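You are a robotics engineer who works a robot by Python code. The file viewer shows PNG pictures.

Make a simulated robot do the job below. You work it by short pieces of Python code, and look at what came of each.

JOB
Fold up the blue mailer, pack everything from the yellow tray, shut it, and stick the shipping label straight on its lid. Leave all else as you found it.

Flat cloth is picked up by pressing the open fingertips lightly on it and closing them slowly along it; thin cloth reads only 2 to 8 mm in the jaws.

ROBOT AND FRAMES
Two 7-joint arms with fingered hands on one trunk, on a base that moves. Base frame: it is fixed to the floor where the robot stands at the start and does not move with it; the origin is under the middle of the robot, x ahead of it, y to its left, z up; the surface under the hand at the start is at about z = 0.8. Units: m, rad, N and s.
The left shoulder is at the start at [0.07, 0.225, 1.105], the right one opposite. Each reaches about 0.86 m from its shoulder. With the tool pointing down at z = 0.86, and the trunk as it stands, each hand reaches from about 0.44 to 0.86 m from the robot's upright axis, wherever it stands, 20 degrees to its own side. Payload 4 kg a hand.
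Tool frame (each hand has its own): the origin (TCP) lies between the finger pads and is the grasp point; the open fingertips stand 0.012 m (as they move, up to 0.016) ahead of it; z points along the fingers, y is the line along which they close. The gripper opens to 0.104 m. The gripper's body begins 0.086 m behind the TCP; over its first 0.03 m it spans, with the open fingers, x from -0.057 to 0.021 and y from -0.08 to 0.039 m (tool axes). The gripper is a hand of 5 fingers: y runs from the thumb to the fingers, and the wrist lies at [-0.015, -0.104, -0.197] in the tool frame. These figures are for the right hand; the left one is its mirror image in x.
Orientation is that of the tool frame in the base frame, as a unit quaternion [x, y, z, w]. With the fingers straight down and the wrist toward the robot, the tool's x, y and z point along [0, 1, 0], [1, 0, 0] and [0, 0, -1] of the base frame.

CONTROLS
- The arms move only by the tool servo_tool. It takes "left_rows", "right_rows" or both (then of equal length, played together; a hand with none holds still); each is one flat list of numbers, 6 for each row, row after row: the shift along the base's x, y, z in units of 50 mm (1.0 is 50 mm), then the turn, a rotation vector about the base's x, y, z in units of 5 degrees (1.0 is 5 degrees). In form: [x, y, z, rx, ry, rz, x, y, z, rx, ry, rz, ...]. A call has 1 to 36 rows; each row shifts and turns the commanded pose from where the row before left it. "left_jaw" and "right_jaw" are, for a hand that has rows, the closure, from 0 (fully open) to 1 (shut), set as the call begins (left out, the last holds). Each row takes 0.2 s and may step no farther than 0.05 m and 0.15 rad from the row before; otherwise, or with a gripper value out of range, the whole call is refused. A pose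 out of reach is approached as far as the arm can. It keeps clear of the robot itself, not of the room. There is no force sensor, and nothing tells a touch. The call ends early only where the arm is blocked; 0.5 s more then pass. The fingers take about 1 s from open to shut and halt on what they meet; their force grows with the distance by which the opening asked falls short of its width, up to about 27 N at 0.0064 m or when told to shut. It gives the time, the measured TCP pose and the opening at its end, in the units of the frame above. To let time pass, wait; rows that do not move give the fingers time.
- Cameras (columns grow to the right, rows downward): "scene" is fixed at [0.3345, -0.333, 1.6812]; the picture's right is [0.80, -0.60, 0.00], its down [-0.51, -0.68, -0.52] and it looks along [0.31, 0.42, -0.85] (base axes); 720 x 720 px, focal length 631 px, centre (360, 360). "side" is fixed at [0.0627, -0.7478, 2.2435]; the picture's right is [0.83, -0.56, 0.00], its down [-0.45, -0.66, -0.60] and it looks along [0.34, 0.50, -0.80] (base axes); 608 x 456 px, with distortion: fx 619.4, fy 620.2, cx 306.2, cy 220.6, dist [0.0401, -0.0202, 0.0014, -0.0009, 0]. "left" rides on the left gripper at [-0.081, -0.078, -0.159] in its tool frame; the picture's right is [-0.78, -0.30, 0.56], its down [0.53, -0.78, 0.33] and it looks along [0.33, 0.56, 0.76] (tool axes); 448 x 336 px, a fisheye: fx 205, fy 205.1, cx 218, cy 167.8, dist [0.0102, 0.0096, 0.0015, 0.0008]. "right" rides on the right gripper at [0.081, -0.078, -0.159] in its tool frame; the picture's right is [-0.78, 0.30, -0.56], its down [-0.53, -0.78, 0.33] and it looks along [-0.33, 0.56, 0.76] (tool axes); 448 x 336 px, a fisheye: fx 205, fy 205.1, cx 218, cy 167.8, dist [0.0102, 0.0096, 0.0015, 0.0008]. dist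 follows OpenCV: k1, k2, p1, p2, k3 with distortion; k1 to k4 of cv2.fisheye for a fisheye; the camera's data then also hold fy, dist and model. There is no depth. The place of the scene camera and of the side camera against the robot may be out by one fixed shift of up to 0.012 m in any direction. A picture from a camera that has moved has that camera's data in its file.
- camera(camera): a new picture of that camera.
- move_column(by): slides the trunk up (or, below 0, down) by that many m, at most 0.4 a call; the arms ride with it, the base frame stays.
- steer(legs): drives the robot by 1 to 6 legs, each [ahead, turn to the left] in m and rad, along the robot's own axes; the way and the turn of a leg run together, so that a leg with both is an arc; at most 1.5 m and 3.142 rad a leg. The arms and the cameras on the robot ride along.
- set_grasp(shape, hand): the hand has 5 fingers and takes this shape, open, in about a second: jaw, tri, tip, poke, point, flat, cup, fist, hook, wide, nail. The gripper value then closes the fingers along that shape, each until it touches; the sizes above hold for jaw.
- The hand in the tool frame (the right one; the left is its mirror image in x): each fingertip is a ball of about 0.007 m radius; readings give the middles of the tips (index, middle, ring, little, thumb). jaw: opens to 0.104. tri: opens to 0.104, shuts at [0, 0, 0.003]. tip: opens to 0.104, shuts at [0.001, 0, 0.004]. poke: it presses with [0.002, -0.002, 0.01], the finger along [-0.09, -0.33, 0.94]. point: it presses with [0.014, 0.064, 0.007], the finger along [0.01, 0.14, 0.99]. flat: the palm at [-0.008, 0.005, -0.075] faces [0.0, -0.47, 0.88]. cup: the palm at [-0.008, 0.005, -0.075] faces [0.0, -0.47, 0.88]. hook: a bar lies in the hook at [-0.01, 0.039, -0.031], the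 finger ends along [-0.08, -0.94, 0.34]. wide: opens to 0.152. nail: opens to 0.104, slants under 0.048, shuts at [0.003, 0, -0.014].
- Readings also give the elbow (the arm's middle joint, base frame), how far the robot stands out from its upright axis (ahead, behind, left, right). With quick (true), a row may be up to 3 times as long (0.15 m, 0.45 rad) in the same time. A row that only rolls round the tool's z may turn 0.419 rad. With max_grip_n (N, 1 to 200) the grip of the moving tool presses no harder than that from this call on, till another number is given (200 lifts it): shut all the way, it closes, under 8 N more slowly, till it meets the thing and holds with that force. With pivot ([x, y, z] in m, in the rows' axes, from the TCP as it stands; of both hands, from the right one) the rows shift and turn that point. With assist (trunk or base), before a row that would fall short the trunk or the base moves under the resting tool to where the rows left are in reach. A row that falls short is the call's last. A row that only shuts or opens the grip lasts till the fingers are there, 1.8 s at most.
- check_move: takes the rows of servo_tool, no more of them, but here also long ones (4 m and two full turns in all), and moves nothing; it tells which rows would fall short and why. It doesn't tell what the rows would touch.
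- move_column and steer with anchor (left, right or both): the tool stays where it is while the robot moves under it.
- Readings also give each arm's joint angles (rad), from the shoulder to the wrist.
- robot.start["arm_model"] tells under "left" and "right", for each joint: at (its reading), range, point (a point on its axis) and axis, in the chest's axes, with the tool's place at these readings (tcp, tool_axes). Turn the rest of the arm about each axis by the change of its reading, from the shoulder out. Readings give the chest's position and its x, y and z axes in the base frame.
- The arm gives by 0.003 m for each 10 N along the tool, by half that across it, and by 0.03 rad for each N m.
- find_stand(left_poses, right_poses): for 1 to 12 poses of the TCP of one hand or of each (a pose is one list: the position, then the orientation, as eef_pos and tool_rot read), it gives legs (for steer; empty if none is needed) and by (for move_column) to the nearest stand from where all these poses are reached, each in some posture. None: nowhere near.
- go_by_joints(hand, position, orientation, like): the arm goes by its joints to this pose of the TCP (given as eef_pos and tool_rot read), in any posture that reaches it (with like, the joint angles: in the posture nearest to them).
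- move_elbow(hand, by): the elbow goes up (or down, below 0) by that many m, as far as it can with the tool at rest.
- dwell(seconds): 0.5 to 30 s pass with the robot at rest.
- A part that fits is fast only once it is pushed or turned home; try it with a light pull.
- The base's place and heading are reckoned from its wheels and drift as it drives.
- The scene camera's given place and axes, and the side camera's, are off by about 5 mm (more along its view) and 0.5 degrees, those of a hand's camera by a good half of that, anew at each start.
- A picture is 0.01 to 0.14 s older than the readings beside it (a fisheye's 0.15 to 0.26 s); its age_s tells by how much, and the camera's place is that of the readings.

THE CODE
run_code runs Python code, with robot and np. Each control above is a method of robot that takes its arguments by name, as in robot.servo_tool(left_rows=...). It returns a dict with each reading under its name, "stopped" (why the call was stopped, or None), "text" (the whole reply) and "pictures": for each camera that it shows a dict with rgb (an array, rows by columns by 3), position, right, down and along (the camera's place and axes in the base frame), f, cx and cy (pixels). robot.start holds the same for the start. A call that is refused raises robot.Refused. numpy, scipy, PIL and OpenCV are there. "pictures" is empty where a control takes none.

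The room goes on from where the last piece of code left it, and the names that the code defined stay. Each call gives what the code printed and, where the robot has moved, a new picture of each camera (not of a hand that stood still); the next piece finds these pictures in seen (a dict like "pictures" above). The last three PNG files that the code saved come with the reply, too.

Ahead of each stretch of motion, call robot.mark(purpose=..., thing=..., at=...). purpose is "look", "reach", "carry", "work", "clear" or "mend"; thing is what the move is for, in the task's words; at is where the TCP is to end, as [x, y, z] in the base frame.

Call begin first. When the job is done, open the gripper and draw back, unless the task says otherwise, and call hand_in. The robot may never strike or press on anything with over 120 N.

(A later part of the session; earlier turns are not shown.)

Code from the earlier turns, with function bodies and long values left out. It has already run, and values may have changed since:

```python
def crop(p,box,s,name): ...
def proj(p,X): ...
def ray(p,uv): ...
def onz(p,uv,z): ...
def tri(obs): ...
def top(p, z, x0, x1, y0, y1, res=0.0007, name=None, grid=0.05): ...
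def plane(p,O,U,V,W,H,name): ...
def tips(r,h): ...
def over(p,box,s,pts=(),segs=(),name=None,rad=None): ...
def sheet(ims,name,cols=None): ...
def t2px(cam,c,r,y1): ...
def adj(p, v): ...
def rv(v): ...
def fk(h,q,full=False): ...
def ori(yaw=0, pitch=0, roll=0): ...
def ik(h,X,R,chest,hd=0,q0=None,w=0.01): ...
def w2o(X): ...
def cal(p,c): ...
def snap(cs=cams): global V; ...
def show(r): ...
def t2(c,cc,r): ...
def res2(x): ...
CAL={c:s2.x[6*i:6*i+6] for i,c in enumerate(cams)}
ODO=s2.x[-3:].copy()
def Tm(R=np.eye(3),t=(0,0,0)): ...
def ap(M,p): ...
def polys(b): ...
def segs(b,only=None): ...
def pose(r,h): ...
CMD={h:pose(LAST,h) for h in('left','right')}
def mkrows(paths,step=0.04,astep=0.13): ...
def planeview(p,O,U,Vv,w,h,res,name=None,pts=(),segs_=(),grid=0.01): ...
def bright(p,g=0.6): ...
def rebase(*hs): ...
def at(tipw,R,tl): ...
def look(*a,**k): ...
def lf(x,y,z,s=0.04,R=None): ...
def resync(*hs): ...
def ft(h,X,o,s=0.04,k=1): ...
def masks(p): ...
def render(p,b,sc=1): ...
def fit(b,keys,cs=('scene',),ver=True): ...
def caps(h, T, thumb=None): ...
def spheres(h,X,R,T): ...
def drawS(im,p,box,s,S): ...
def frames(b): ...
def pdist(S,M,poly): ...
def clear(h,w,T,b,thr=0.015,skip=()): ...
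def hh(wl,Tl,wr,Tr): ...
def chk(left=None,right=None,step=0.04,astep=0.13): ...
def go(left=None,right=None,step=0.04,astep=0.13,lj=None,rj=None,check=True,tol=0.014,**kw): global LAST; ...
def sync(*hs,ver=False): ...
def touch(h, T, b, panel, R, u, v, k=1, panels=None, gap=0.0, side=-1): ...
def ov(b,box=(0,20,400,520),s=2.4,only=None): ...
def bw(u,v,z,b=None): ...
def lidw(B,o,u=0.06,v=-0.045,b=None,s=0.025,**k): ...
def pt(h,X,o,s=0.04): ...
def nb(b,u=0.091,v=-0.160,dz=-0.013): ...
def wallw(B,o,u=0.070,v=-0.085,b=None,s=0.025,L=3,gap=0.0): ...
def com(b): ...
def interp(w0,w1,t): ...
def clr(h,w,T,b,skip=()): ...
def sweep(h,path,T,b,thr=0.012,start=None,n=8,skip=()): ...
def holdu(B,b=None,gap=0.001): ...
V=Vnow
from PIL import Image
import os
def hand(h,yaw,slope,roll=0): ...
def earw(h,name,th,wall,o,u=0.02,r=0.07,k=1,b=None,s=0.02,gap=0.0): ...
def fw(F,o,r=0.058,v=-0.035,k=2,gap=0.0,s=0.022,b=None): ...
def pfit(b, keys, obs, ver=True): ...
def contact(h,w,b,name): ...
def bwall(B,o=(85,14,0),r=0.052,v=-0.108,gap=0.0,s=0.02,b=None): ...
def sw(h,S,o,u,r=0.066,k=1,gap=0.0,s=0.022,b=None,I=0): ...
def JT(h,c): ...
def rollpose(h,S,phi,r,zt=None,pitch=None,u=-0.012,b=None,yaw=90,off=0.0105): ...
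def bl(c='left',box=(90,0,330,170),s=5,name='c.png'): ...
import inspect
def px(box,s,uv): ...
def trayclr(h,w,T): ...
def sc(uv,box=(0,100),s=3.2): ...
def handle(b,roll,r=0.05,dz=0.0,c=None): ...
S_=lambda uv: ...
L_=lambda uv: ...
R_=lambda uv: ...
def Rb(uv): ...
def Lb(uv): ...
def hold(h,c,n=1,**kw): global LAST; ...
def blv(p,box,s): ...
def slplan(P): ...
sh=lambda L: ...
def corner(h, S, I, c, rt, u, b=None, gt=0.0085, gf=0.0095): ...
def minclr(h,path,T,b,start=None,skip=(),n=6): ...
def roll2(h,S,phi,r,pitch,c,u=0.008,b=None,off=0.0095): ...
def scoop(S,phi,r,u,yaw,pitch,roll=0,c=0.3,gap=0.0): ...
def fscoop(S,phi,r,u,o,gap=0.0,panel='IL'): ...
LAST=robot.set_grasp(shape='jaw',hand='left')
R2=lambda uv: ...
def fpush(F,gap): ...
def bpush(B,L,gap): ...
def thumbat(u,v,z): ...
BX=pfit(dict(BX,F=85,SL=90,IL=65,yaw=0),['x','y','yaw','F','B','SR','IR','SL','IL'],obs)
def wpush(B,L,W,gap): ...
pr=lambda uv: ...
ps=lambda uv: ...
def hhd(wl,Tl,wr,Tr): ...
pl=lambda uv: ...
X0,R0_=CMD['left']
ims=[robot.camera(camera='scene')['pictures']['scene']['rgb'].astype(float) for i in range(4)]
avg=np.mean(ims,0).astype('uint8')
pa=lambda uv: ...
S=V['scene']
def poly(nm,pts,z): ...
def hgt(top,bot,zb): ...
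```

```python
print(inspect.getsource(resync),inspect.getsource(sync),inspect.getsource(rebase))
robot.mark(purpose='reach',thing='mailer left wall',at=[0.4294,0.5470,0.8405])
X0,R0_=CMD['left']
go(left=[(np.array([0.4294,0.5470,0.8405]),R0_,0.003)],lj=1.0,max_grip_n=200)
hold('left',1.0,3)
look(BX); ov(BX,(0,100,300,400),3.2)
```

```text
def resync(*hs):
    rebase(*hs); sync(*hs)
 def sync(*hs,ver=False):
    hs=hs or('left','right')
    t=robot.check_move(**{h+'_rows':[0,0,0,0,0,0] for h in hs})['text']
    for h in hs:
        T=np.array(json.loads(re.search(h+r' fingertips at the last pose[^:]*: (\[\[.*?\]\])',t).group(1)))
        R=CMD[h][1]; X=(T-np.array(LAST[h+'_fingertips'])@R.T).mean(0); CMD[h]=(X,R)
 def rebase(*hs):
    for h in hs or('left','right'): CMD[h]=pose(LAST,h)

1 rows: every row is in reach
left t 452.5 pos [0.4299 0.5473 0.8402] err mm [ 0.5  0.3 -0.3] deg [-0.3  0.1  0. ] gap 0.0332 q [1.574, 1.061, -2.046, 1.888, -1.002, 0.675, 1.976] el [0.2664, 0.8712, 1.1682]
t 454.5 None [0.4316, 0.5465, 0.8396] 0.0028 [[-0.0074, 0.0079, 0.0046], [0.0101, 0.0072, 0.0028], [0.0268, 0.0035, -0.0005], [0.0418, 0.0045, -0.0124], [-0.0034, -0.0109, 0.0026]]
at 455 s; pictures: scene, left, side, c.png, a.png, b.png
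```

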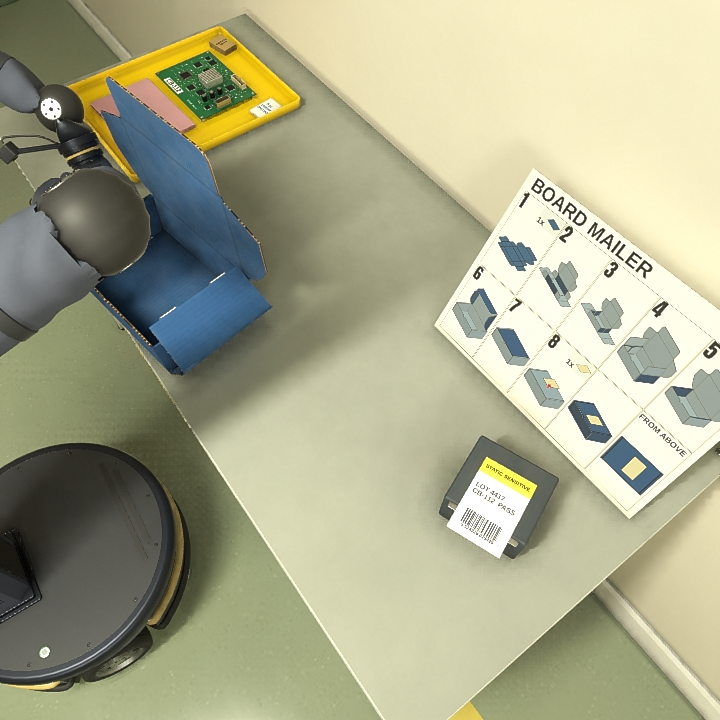

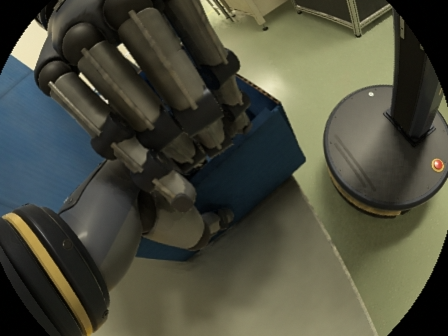

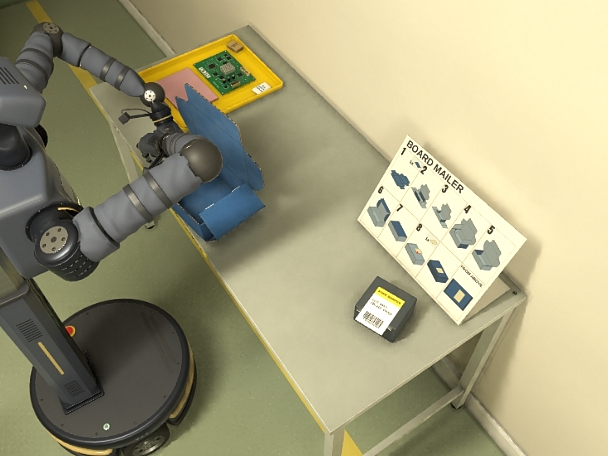

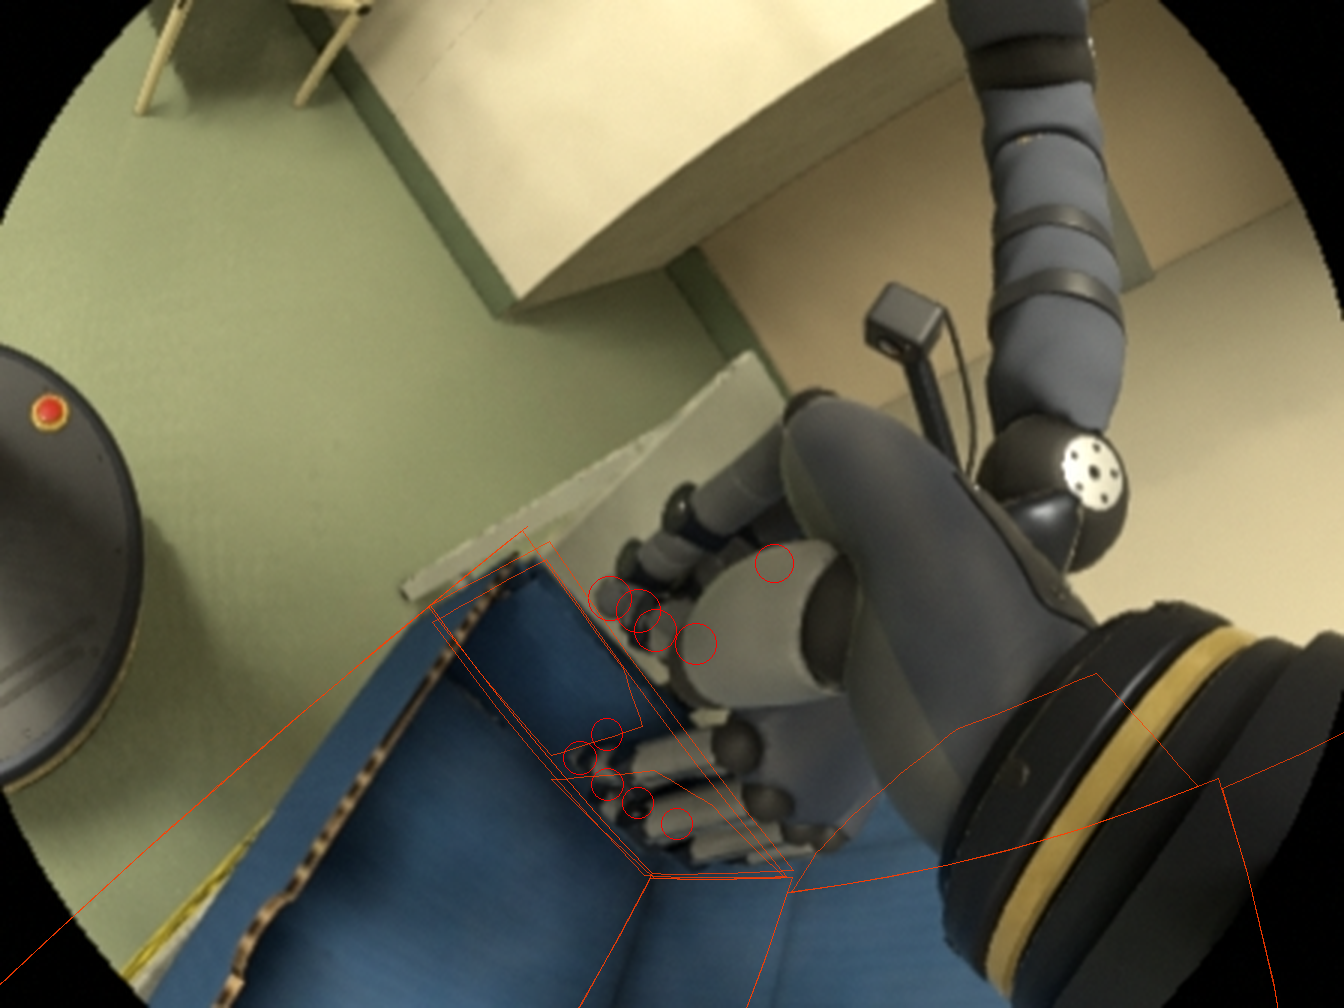

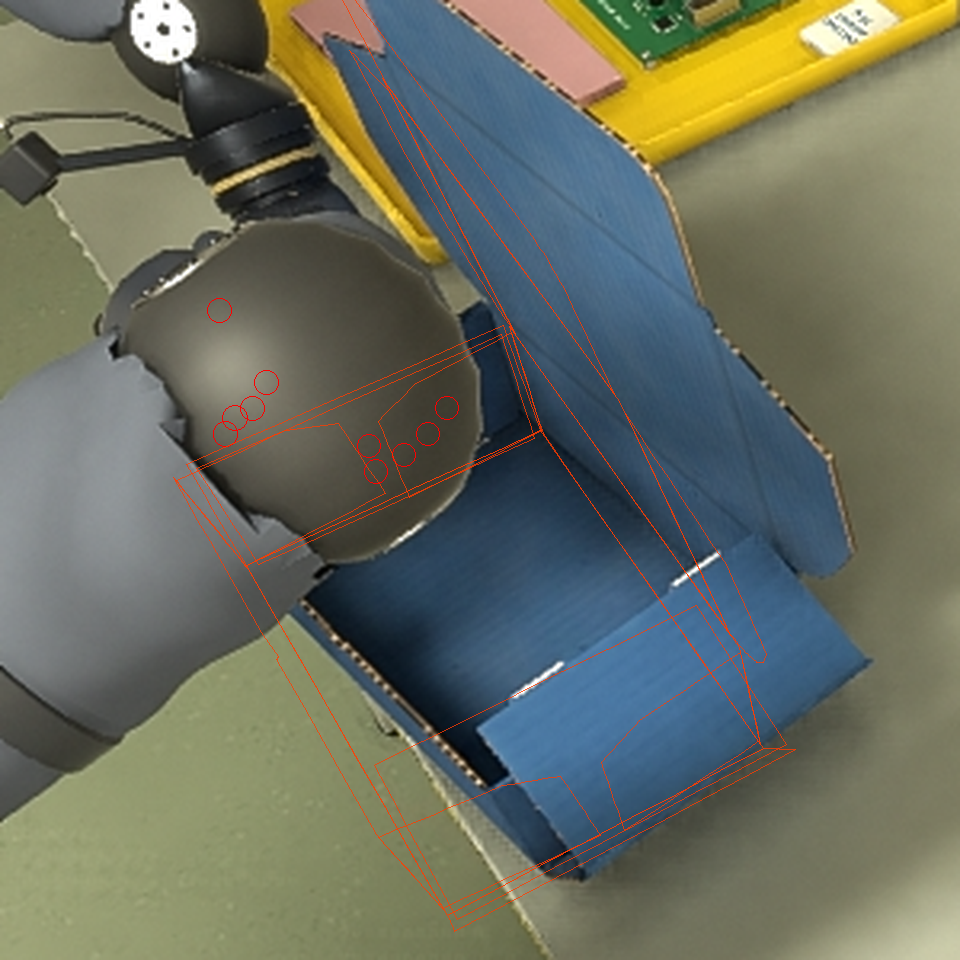

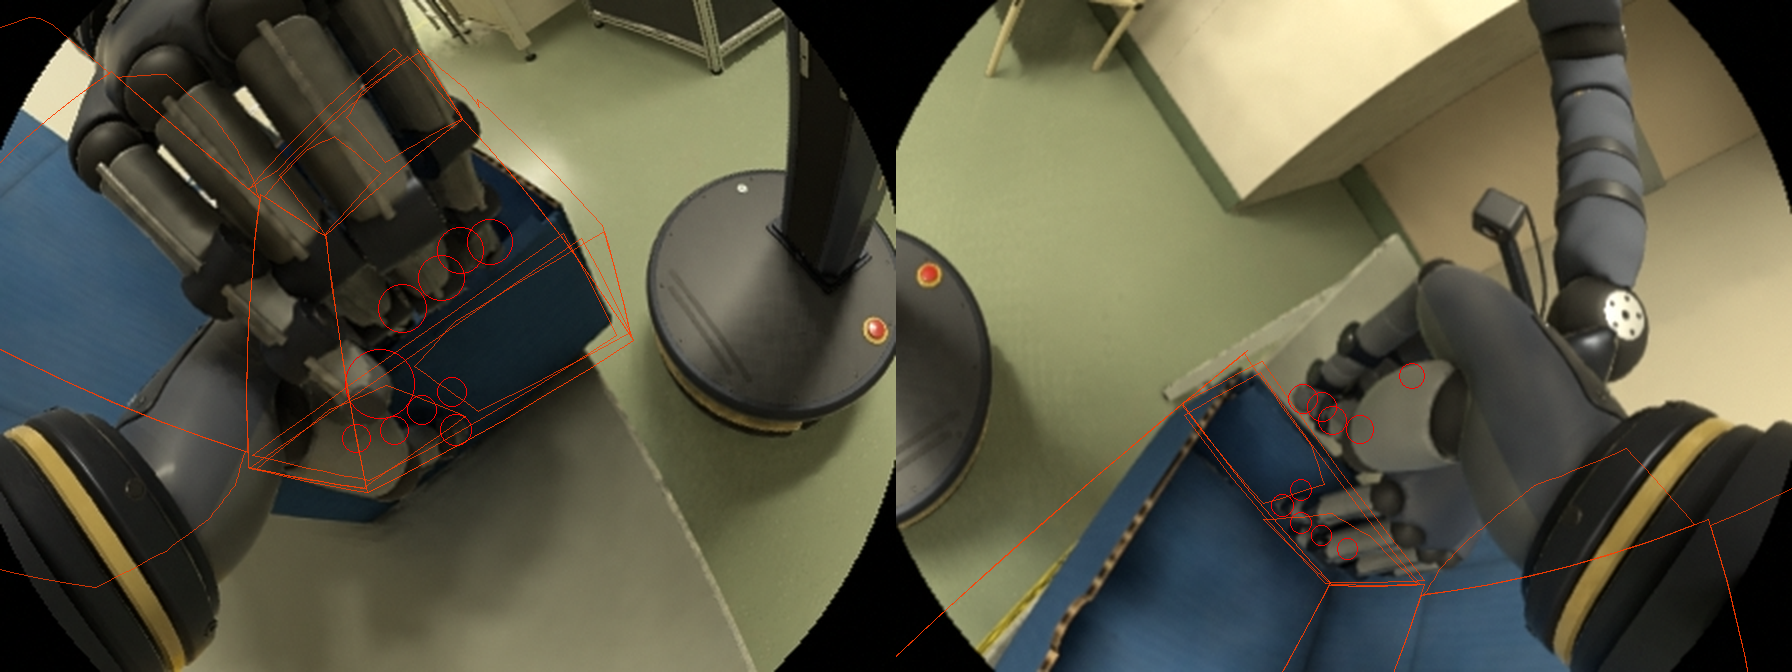

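```python
robot.mark(purpose='carry',thing='mailer (fully onto the table)',at=[0.60,0.538,0.8405])
LAST=robot.steer(legs=[[0.17,0.0]]); print(LAST['text']); resync()
print(CMD['left'][0],CMD['right'][0])
bb=dict(BX,x=0.615,y=0.41,yaw=6)
look(bb); ov(bb,(80,50,380,350),3.2)
```

```text
time_s: 456.6
left_eef_pos: [0.6027, 0.5399, 0.8402]
left_tool_rot: [0.999, -0.015, 0.0, 0.029]
left_finger_gap: 0.0024
left_shape: jaw
left_fingertips: [[-0.0074, 0.0079, 0.0046], [0.0098, 0.0061, 0.0044], [0.0272, 0.005, -0.0003], [0.0418, 0.0045, -0.0124], [-0.0026, -0.0112, 0.0015]]
left_joint angles: [1.58, 1.056, -2.049, 1.888, -1.007, 0.675, 1.988]
left_elbow: [0.4371, 0.8625, 1.1681]
right_eef_pos: [0.5445, 0.5318, 0.9061]
right_tool_rot: [-0.181, 0.973, 0.121, 0.076]
right_finger_gap: 0.0
right_shape: jaw
right_fingertips: [[0.007, 0.0028, 0.0042], [-0.0118, 0.0005, 0.003], [-0.0269, 0.0024, 0.0004], [-0.0422, 0.0407, -0.0115], [-0.002, 0.002, -0.0003]]
right_joint angles: [1.861, 0.009, -2.197, 1.749, -0.112, 0.188, 1.515]
right_elbow: [0.5461, 0.1425, 1.2571]
trunk travel left (down, up): [-0.671, 0.269]
robot x, y, heading: [0.1648, 0.3749, -0.045]
stands out: [0.498, 0.27, 0.58, 0.308]
chest position: [0.1637, 0.3718, 1.175]
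chest axes: [[0.9989, -0.0477, 0.0006], [0.0477, 0.9989, 0.0], [-0.0006, 0.0, 1.0]]
[0.6035 0.5392 0.8408] [0.5449 0.5326 0.9061]
at 460 s; pictures: scene, right, left, side, c.png, a.png, b.png
```

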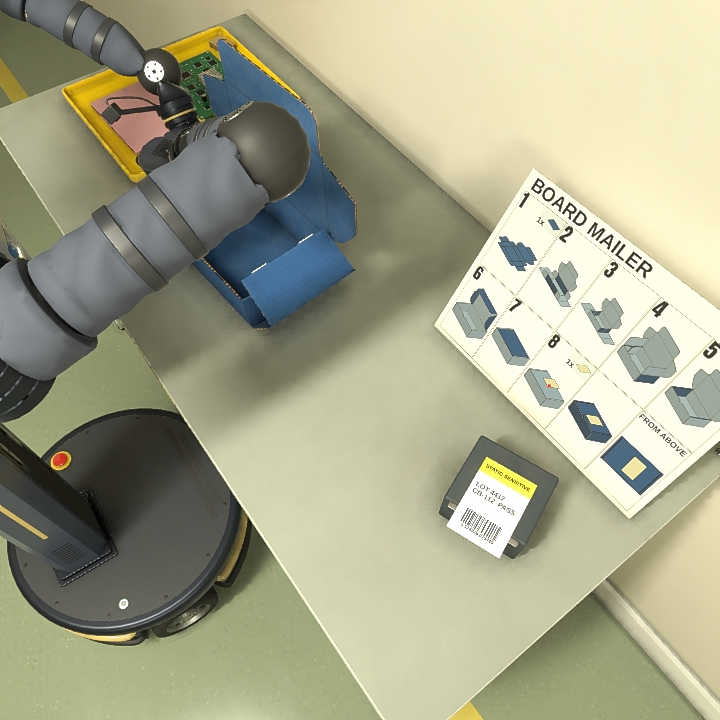

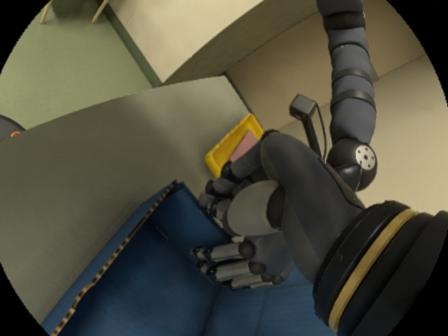

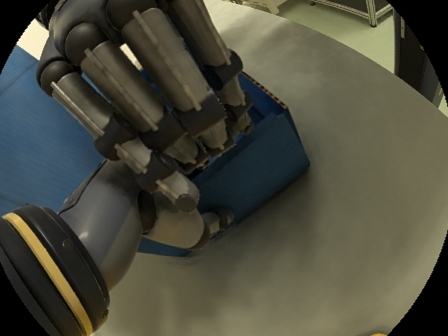

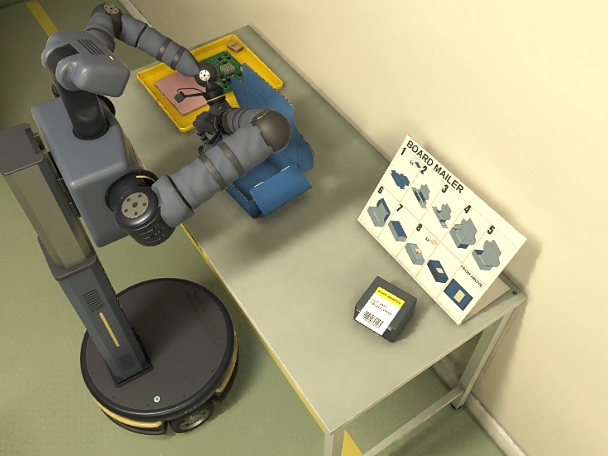

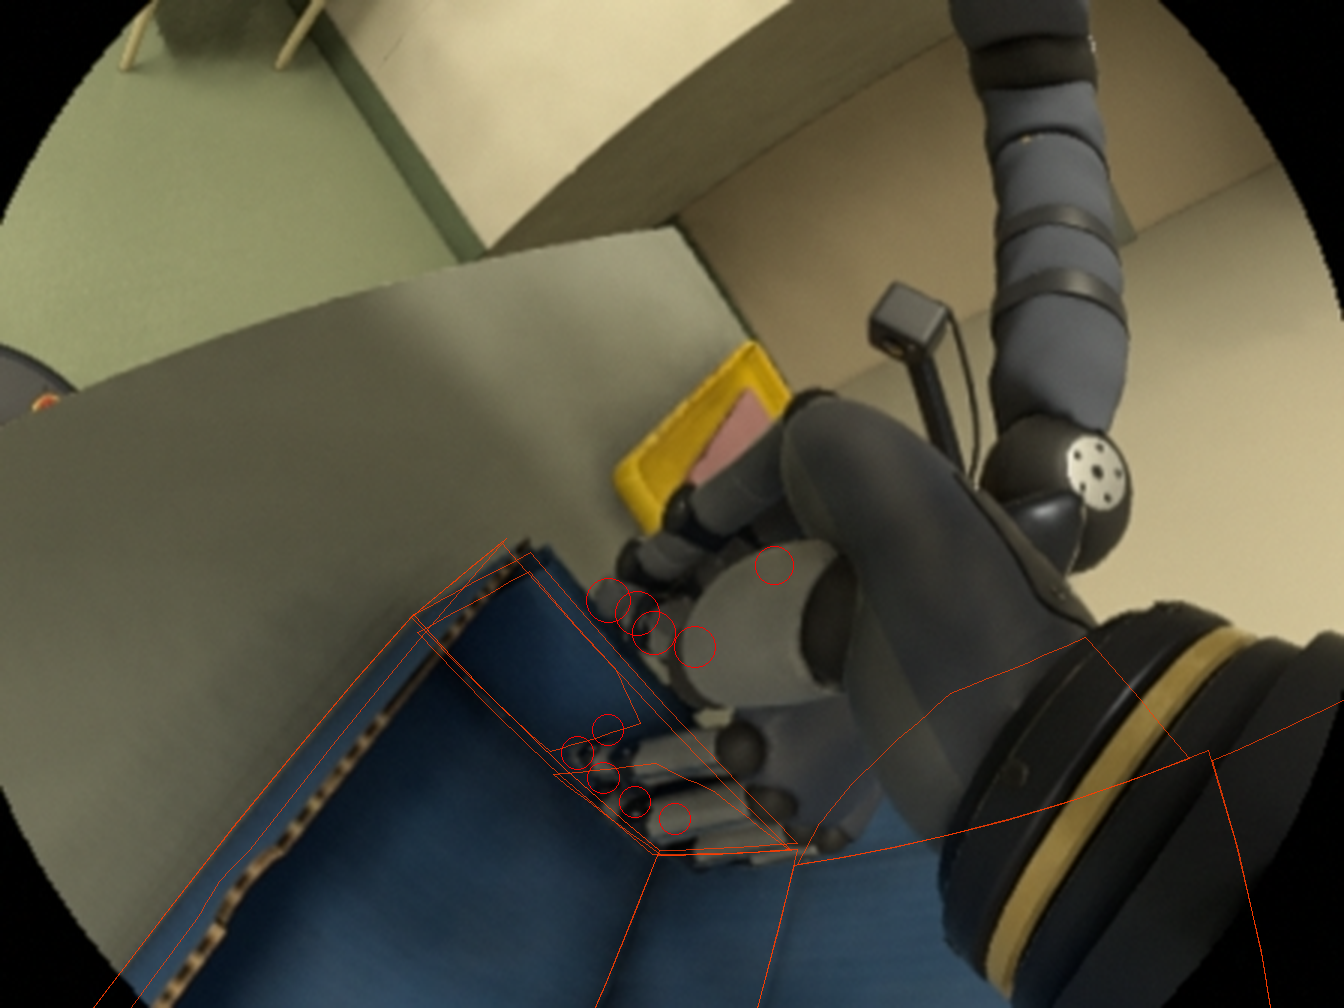

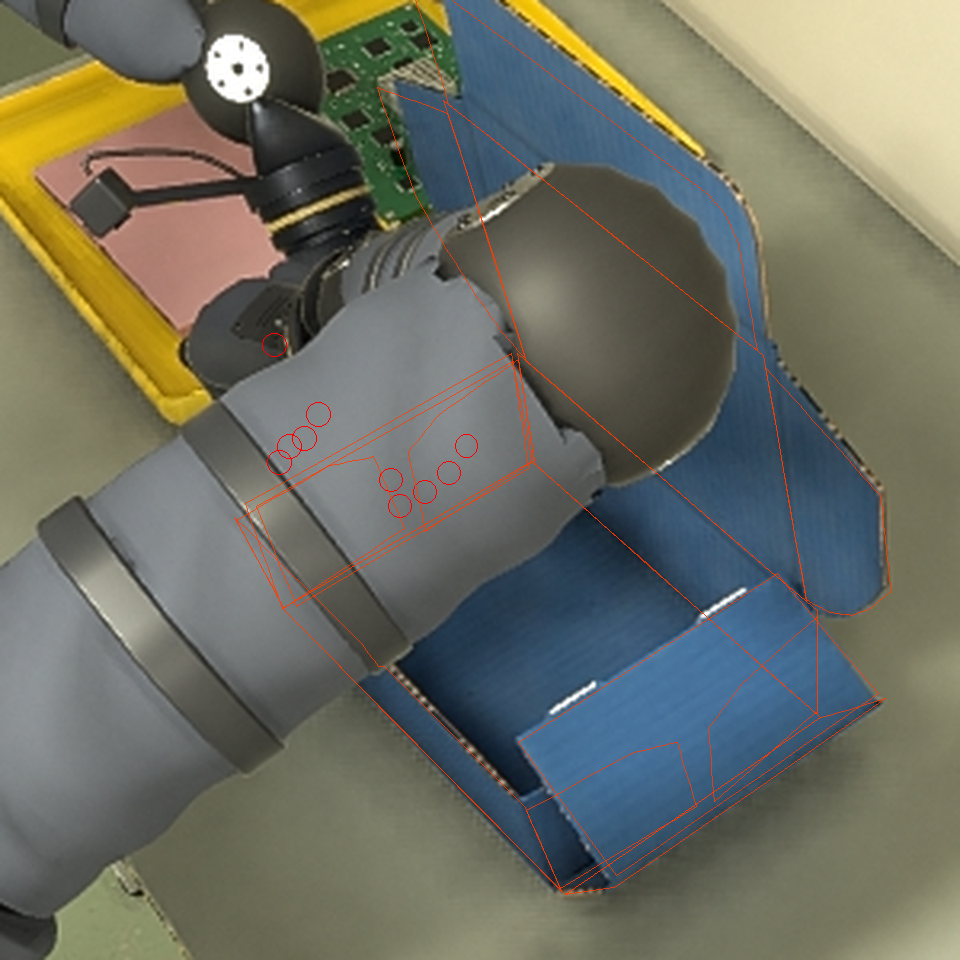

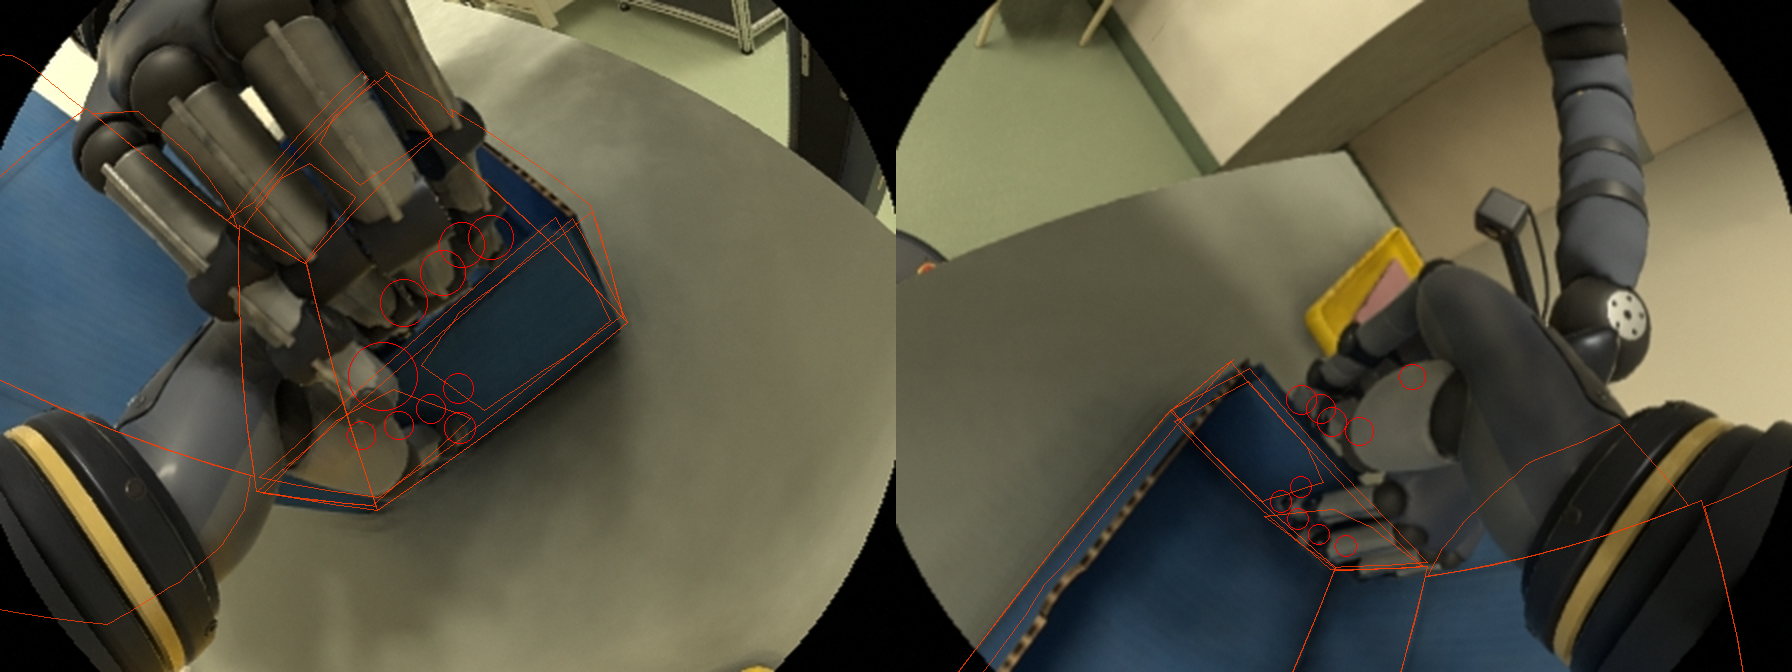

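```python
s2=lambda uv:px((80,50),3.2,uv)
obs=[('scene','IR',(-0.086,0),s2((610,884))),('scene','SR',(0.0896,-0.0845),s2((880,702))),('scene','IR',(-0.0835,-0.082),s2((517,738))),('scene','IR',(0.0835,-0.082),s2((778,573))),
 ('scene','F',(-0.082,-0.1315),s2((523,803))),('scene','floor',(-0.0896,-0.1345),s2((562,890))),('scene','WR',(0.075,-0.075),s2((888,583))),('scene','WR',(0.143,-0.075),s2((880,488))),('scene','WL',(0.143,0.075),s2((398,78))),
 ('left','floor',(-0.0896,0.1345),Lb((622,325))),('left','F',(-0.082,0.1315),Lb((578,214))),('right','F',(-0.082,0.1315),Rb((1243,360)))]
bb=pfit(bb,['x','y','yaw','F','B','SR','IR'],obs)
ov(bb,(80,50,380,350),3.2)
BX=bb
seqR=[(52,103,.066),(70,105,.064),(88,107,.06),(89,122,.05)]
for S,I,rt in seqR:
    w,b,p,r=corner('right',S,I,0.4,rt,0.008); print(S,I,np.round(w[0],4),round(p,1),round(r,3))
```

```text
{'x': 0.6151, 'y': 0.4105, 'yaw': 5.1529, 'F': 86.0733, 'B': 86.3871, 'SR': 49.8093, 'IR': 103.829} [ 0.5 -1.9  1.   0.5 -0.2  0.4  0.5 -0.1  0.6  0.2 -0.6  1.4  2.2  2.3  2.3  1.3 -1.5  0.9  2.1  1.2  2.7  1.6 -0.4  2.3]
52 103 [0.6374 0.2519 0.8804] 52.6 0.062
70 105 [0.635  0.2784 0.8823] 34.3 0.062
88 107 [0.6328 0.3031 0.8749] 17.7 0.062
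89 122 [0.6325 0.3061 0.8595] 9.2 0.069
at 460 s; pictures: a.png, b.png
```

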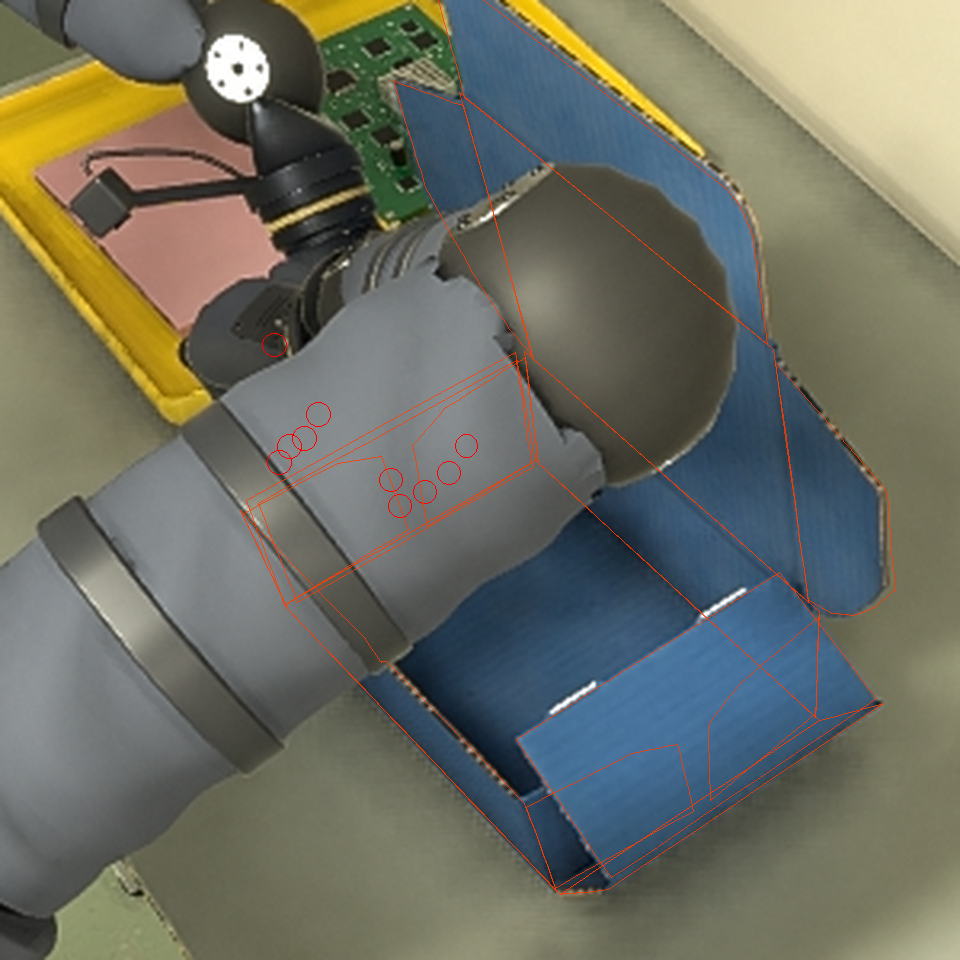

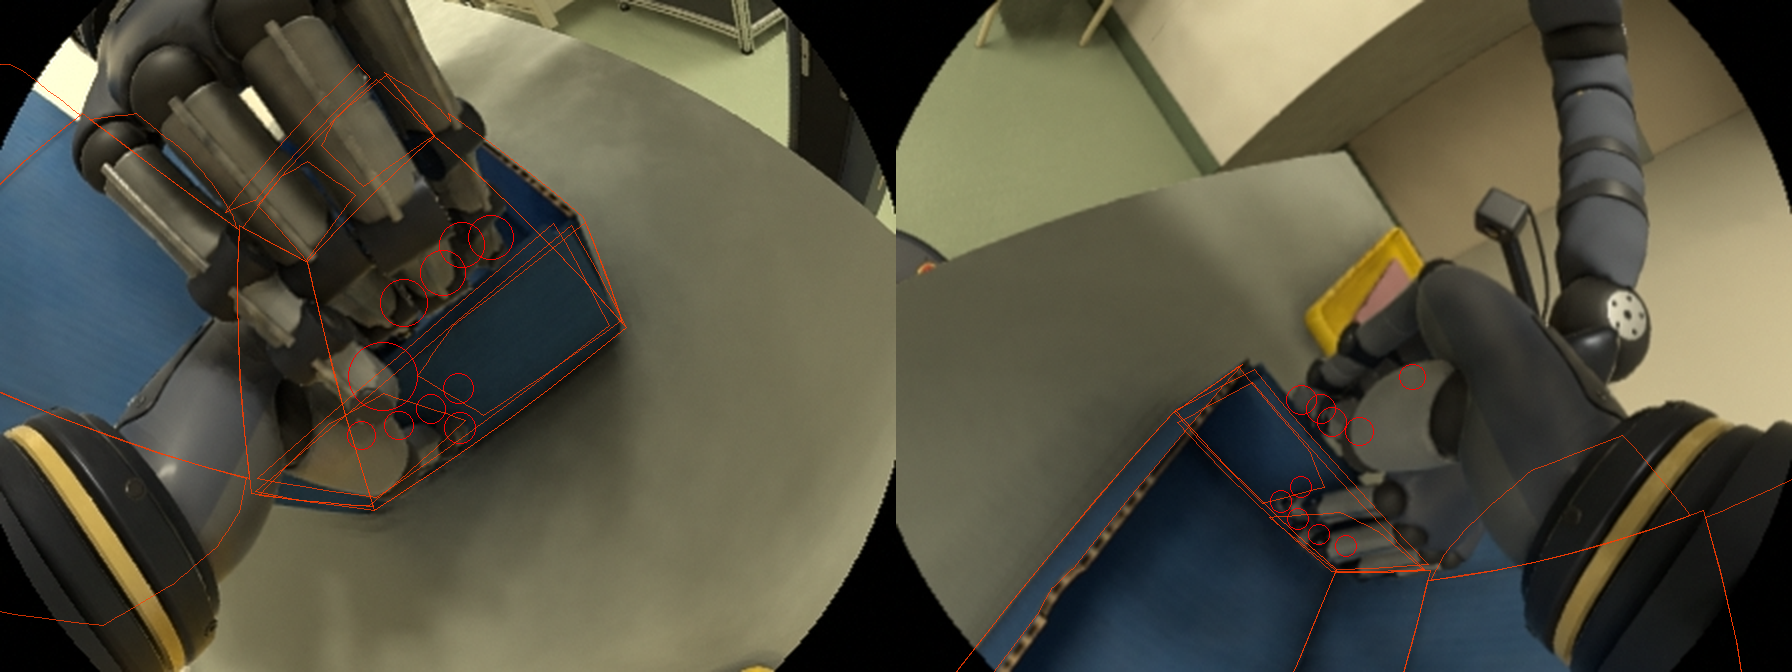

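```python
CW=[corner('right',S,I,0.4,rt,0.008) for S,I,rt in [(50,103,.066),(70,105,.064),(88,107,.06),(89,122,.05)]]
w0=CW[0][0]; pre=(w0[0]-w0[1][:,2]*0.025,w0[1],0.03)
T4=JT('right',0.4)
pathR=[(CMD['right'][0]+[-0.005,-0.04,0.03],CMD['right'][1],0.04),(np.array([0.565,0.36,0.965]),ori(100,28,-4),0.045),(np.array([0.615,0.225,0.945]),ori(95,45),0.045),pre]
sweep('right',pathR,T4,BX,thr=0.015)
wl=pose(LAST,'left'); TL=np.array(LAST['left_fingertips'])
w_=CMD['right']
for j,w in enumerate(pathR[:2]):
    print(j,[ (round(hhd(wl,TL,interp(w_,w,t),T4)[0]*1e3)) for t in (0,.25,.5,.75,1)]); w_=w
sweep('right',[c[0] for c in CW],T4,[BX]+[c[1] for c in CW],thr=0.012,start=pre)
chk(right=pathR+[c[0] for c in CW])
chest=np.array(LAST['chest position']); hd=LAST['robot x, y, heading'][2]
q=LAST['right_joint angles']
for w in pathR+[c[0] for c in CW]:
    q,e1,e2,el=ik('right',w[0],w[1],chest,hd,q); print(np.round(q,2),round(e1*1e3,1),np.round(el,2))
```

```text
r 0 [0.54  0.493 0.936] 
r 1 [0.565 0.36  0.965] 
r 2 [0.615 0.225 0.945] 
r 3 [0.639 0.229 0.894] SR:th 6o@1.0 | IR:th 7o@0.9
0 [6, 9, 16, 23, 30]
1 [30, 37, 56, 84, 116]
r 0 [0.638 0.249 0.879] SR:th -1o@1.0 | IR:f1 1o@1.0
r 1 [0.635 0.278 0.882] EBR:th 11o@1.0 | SR:th -1o@1.0 | IR:f1 0o@0.5
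r 2 [0.633 0.303 0.875] EFR:th 7i@1.0 | EBR:th -8o@1.0 | SR:th -1o@1.0 | IR:f1 0o@0.5
r 3 [0.633 0.306 0.859] EFR:th 7i@1.0 | EBR:th -9o@1.0 | SR:th -1o@1.0 | IR:f1 1o@0.5
22 rows: every row is in reach
[ 1.95  0.14 -2.2   1.87 -0.11  0.22  1.52] 0.0 [0.53 0.1  1.29]
[ 1.81  0.7  -2.15  1.96 -0.06  0.5   1.33] 0.0 [ 0.47 -0.07  1.23]
[ 1.56  0.96 -2.08  1.6   0.12  1.05  1.06] 0.0 [ 0.42 -0.12  1.16]
[ 1.32  0.81 -1.99  1.3   0.25  1.26  0.89] 0.0 [ 0.44 -0.09  1.11]
[ 1.28  0.76 -1.99  1.3   0.26  1.23  0.86] 0.0 [ 0.45 -0.08  1.1 ]
[ 1.56  0.74 -2.16  1.54  0.09  0.84  1.05] 0.0 [ 0.47 -0.08  1.16]
[ 1.78  0.58 -2.35  1.66  0.01  0.6   1.25] 0.0 [ 0.5  -0.04  1.22]
[ 1.86  0.46 -2.45  1.67 -0.02  0.51  1.35] 0.0 [ 0.51 -0.    1.25]
at 462 s; pictures: scene, side
```

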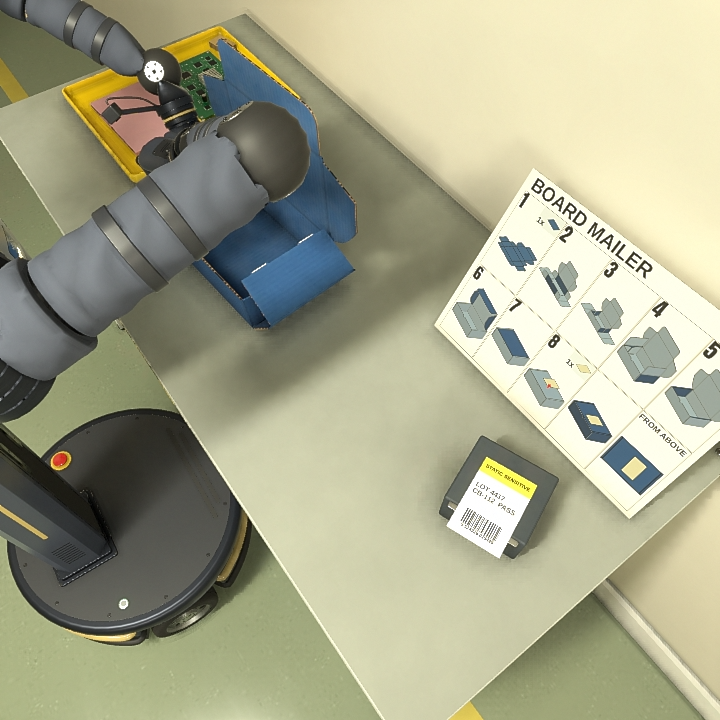

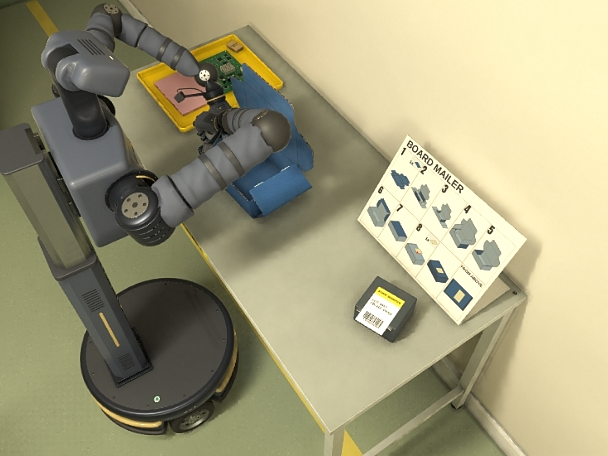

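```python
robot.mark(purpose='reach',thing='mailer right side wall',at=[float(x) for x in pre[0]])
go(right=pathR,rj=0.4)
print(LAST['right_fingertips'])
look(BX); ov(BX,(80,50,380,350),3.2); bl('scene',(150,150,300,290),7,'c.png')
```

```text
12 rows: every row is in reach
right t 466.9 pos [0.6399 0.2285 0.8951] err mm [ 0.4 -0.4  1.2] deg [-0.4  0.1 -0.1] gap 0.0638 q [1.272, 0.819, -1.915, 1.309, 0.187, 1.248, 0.932] el [0.4379, -0.0951, 1.0986]
[[0.005, 0.0384, 0.0052], [-0.0114, 0.0383, 0.0041], [-0.0274, 0.0388, 0.0006], [-0.0422, 0.0407, -0.0115], [0.0002, -0.0388, 0.0024]]
at 467 s; pictures: scene, right, side, a.png, b.png, c.png
```

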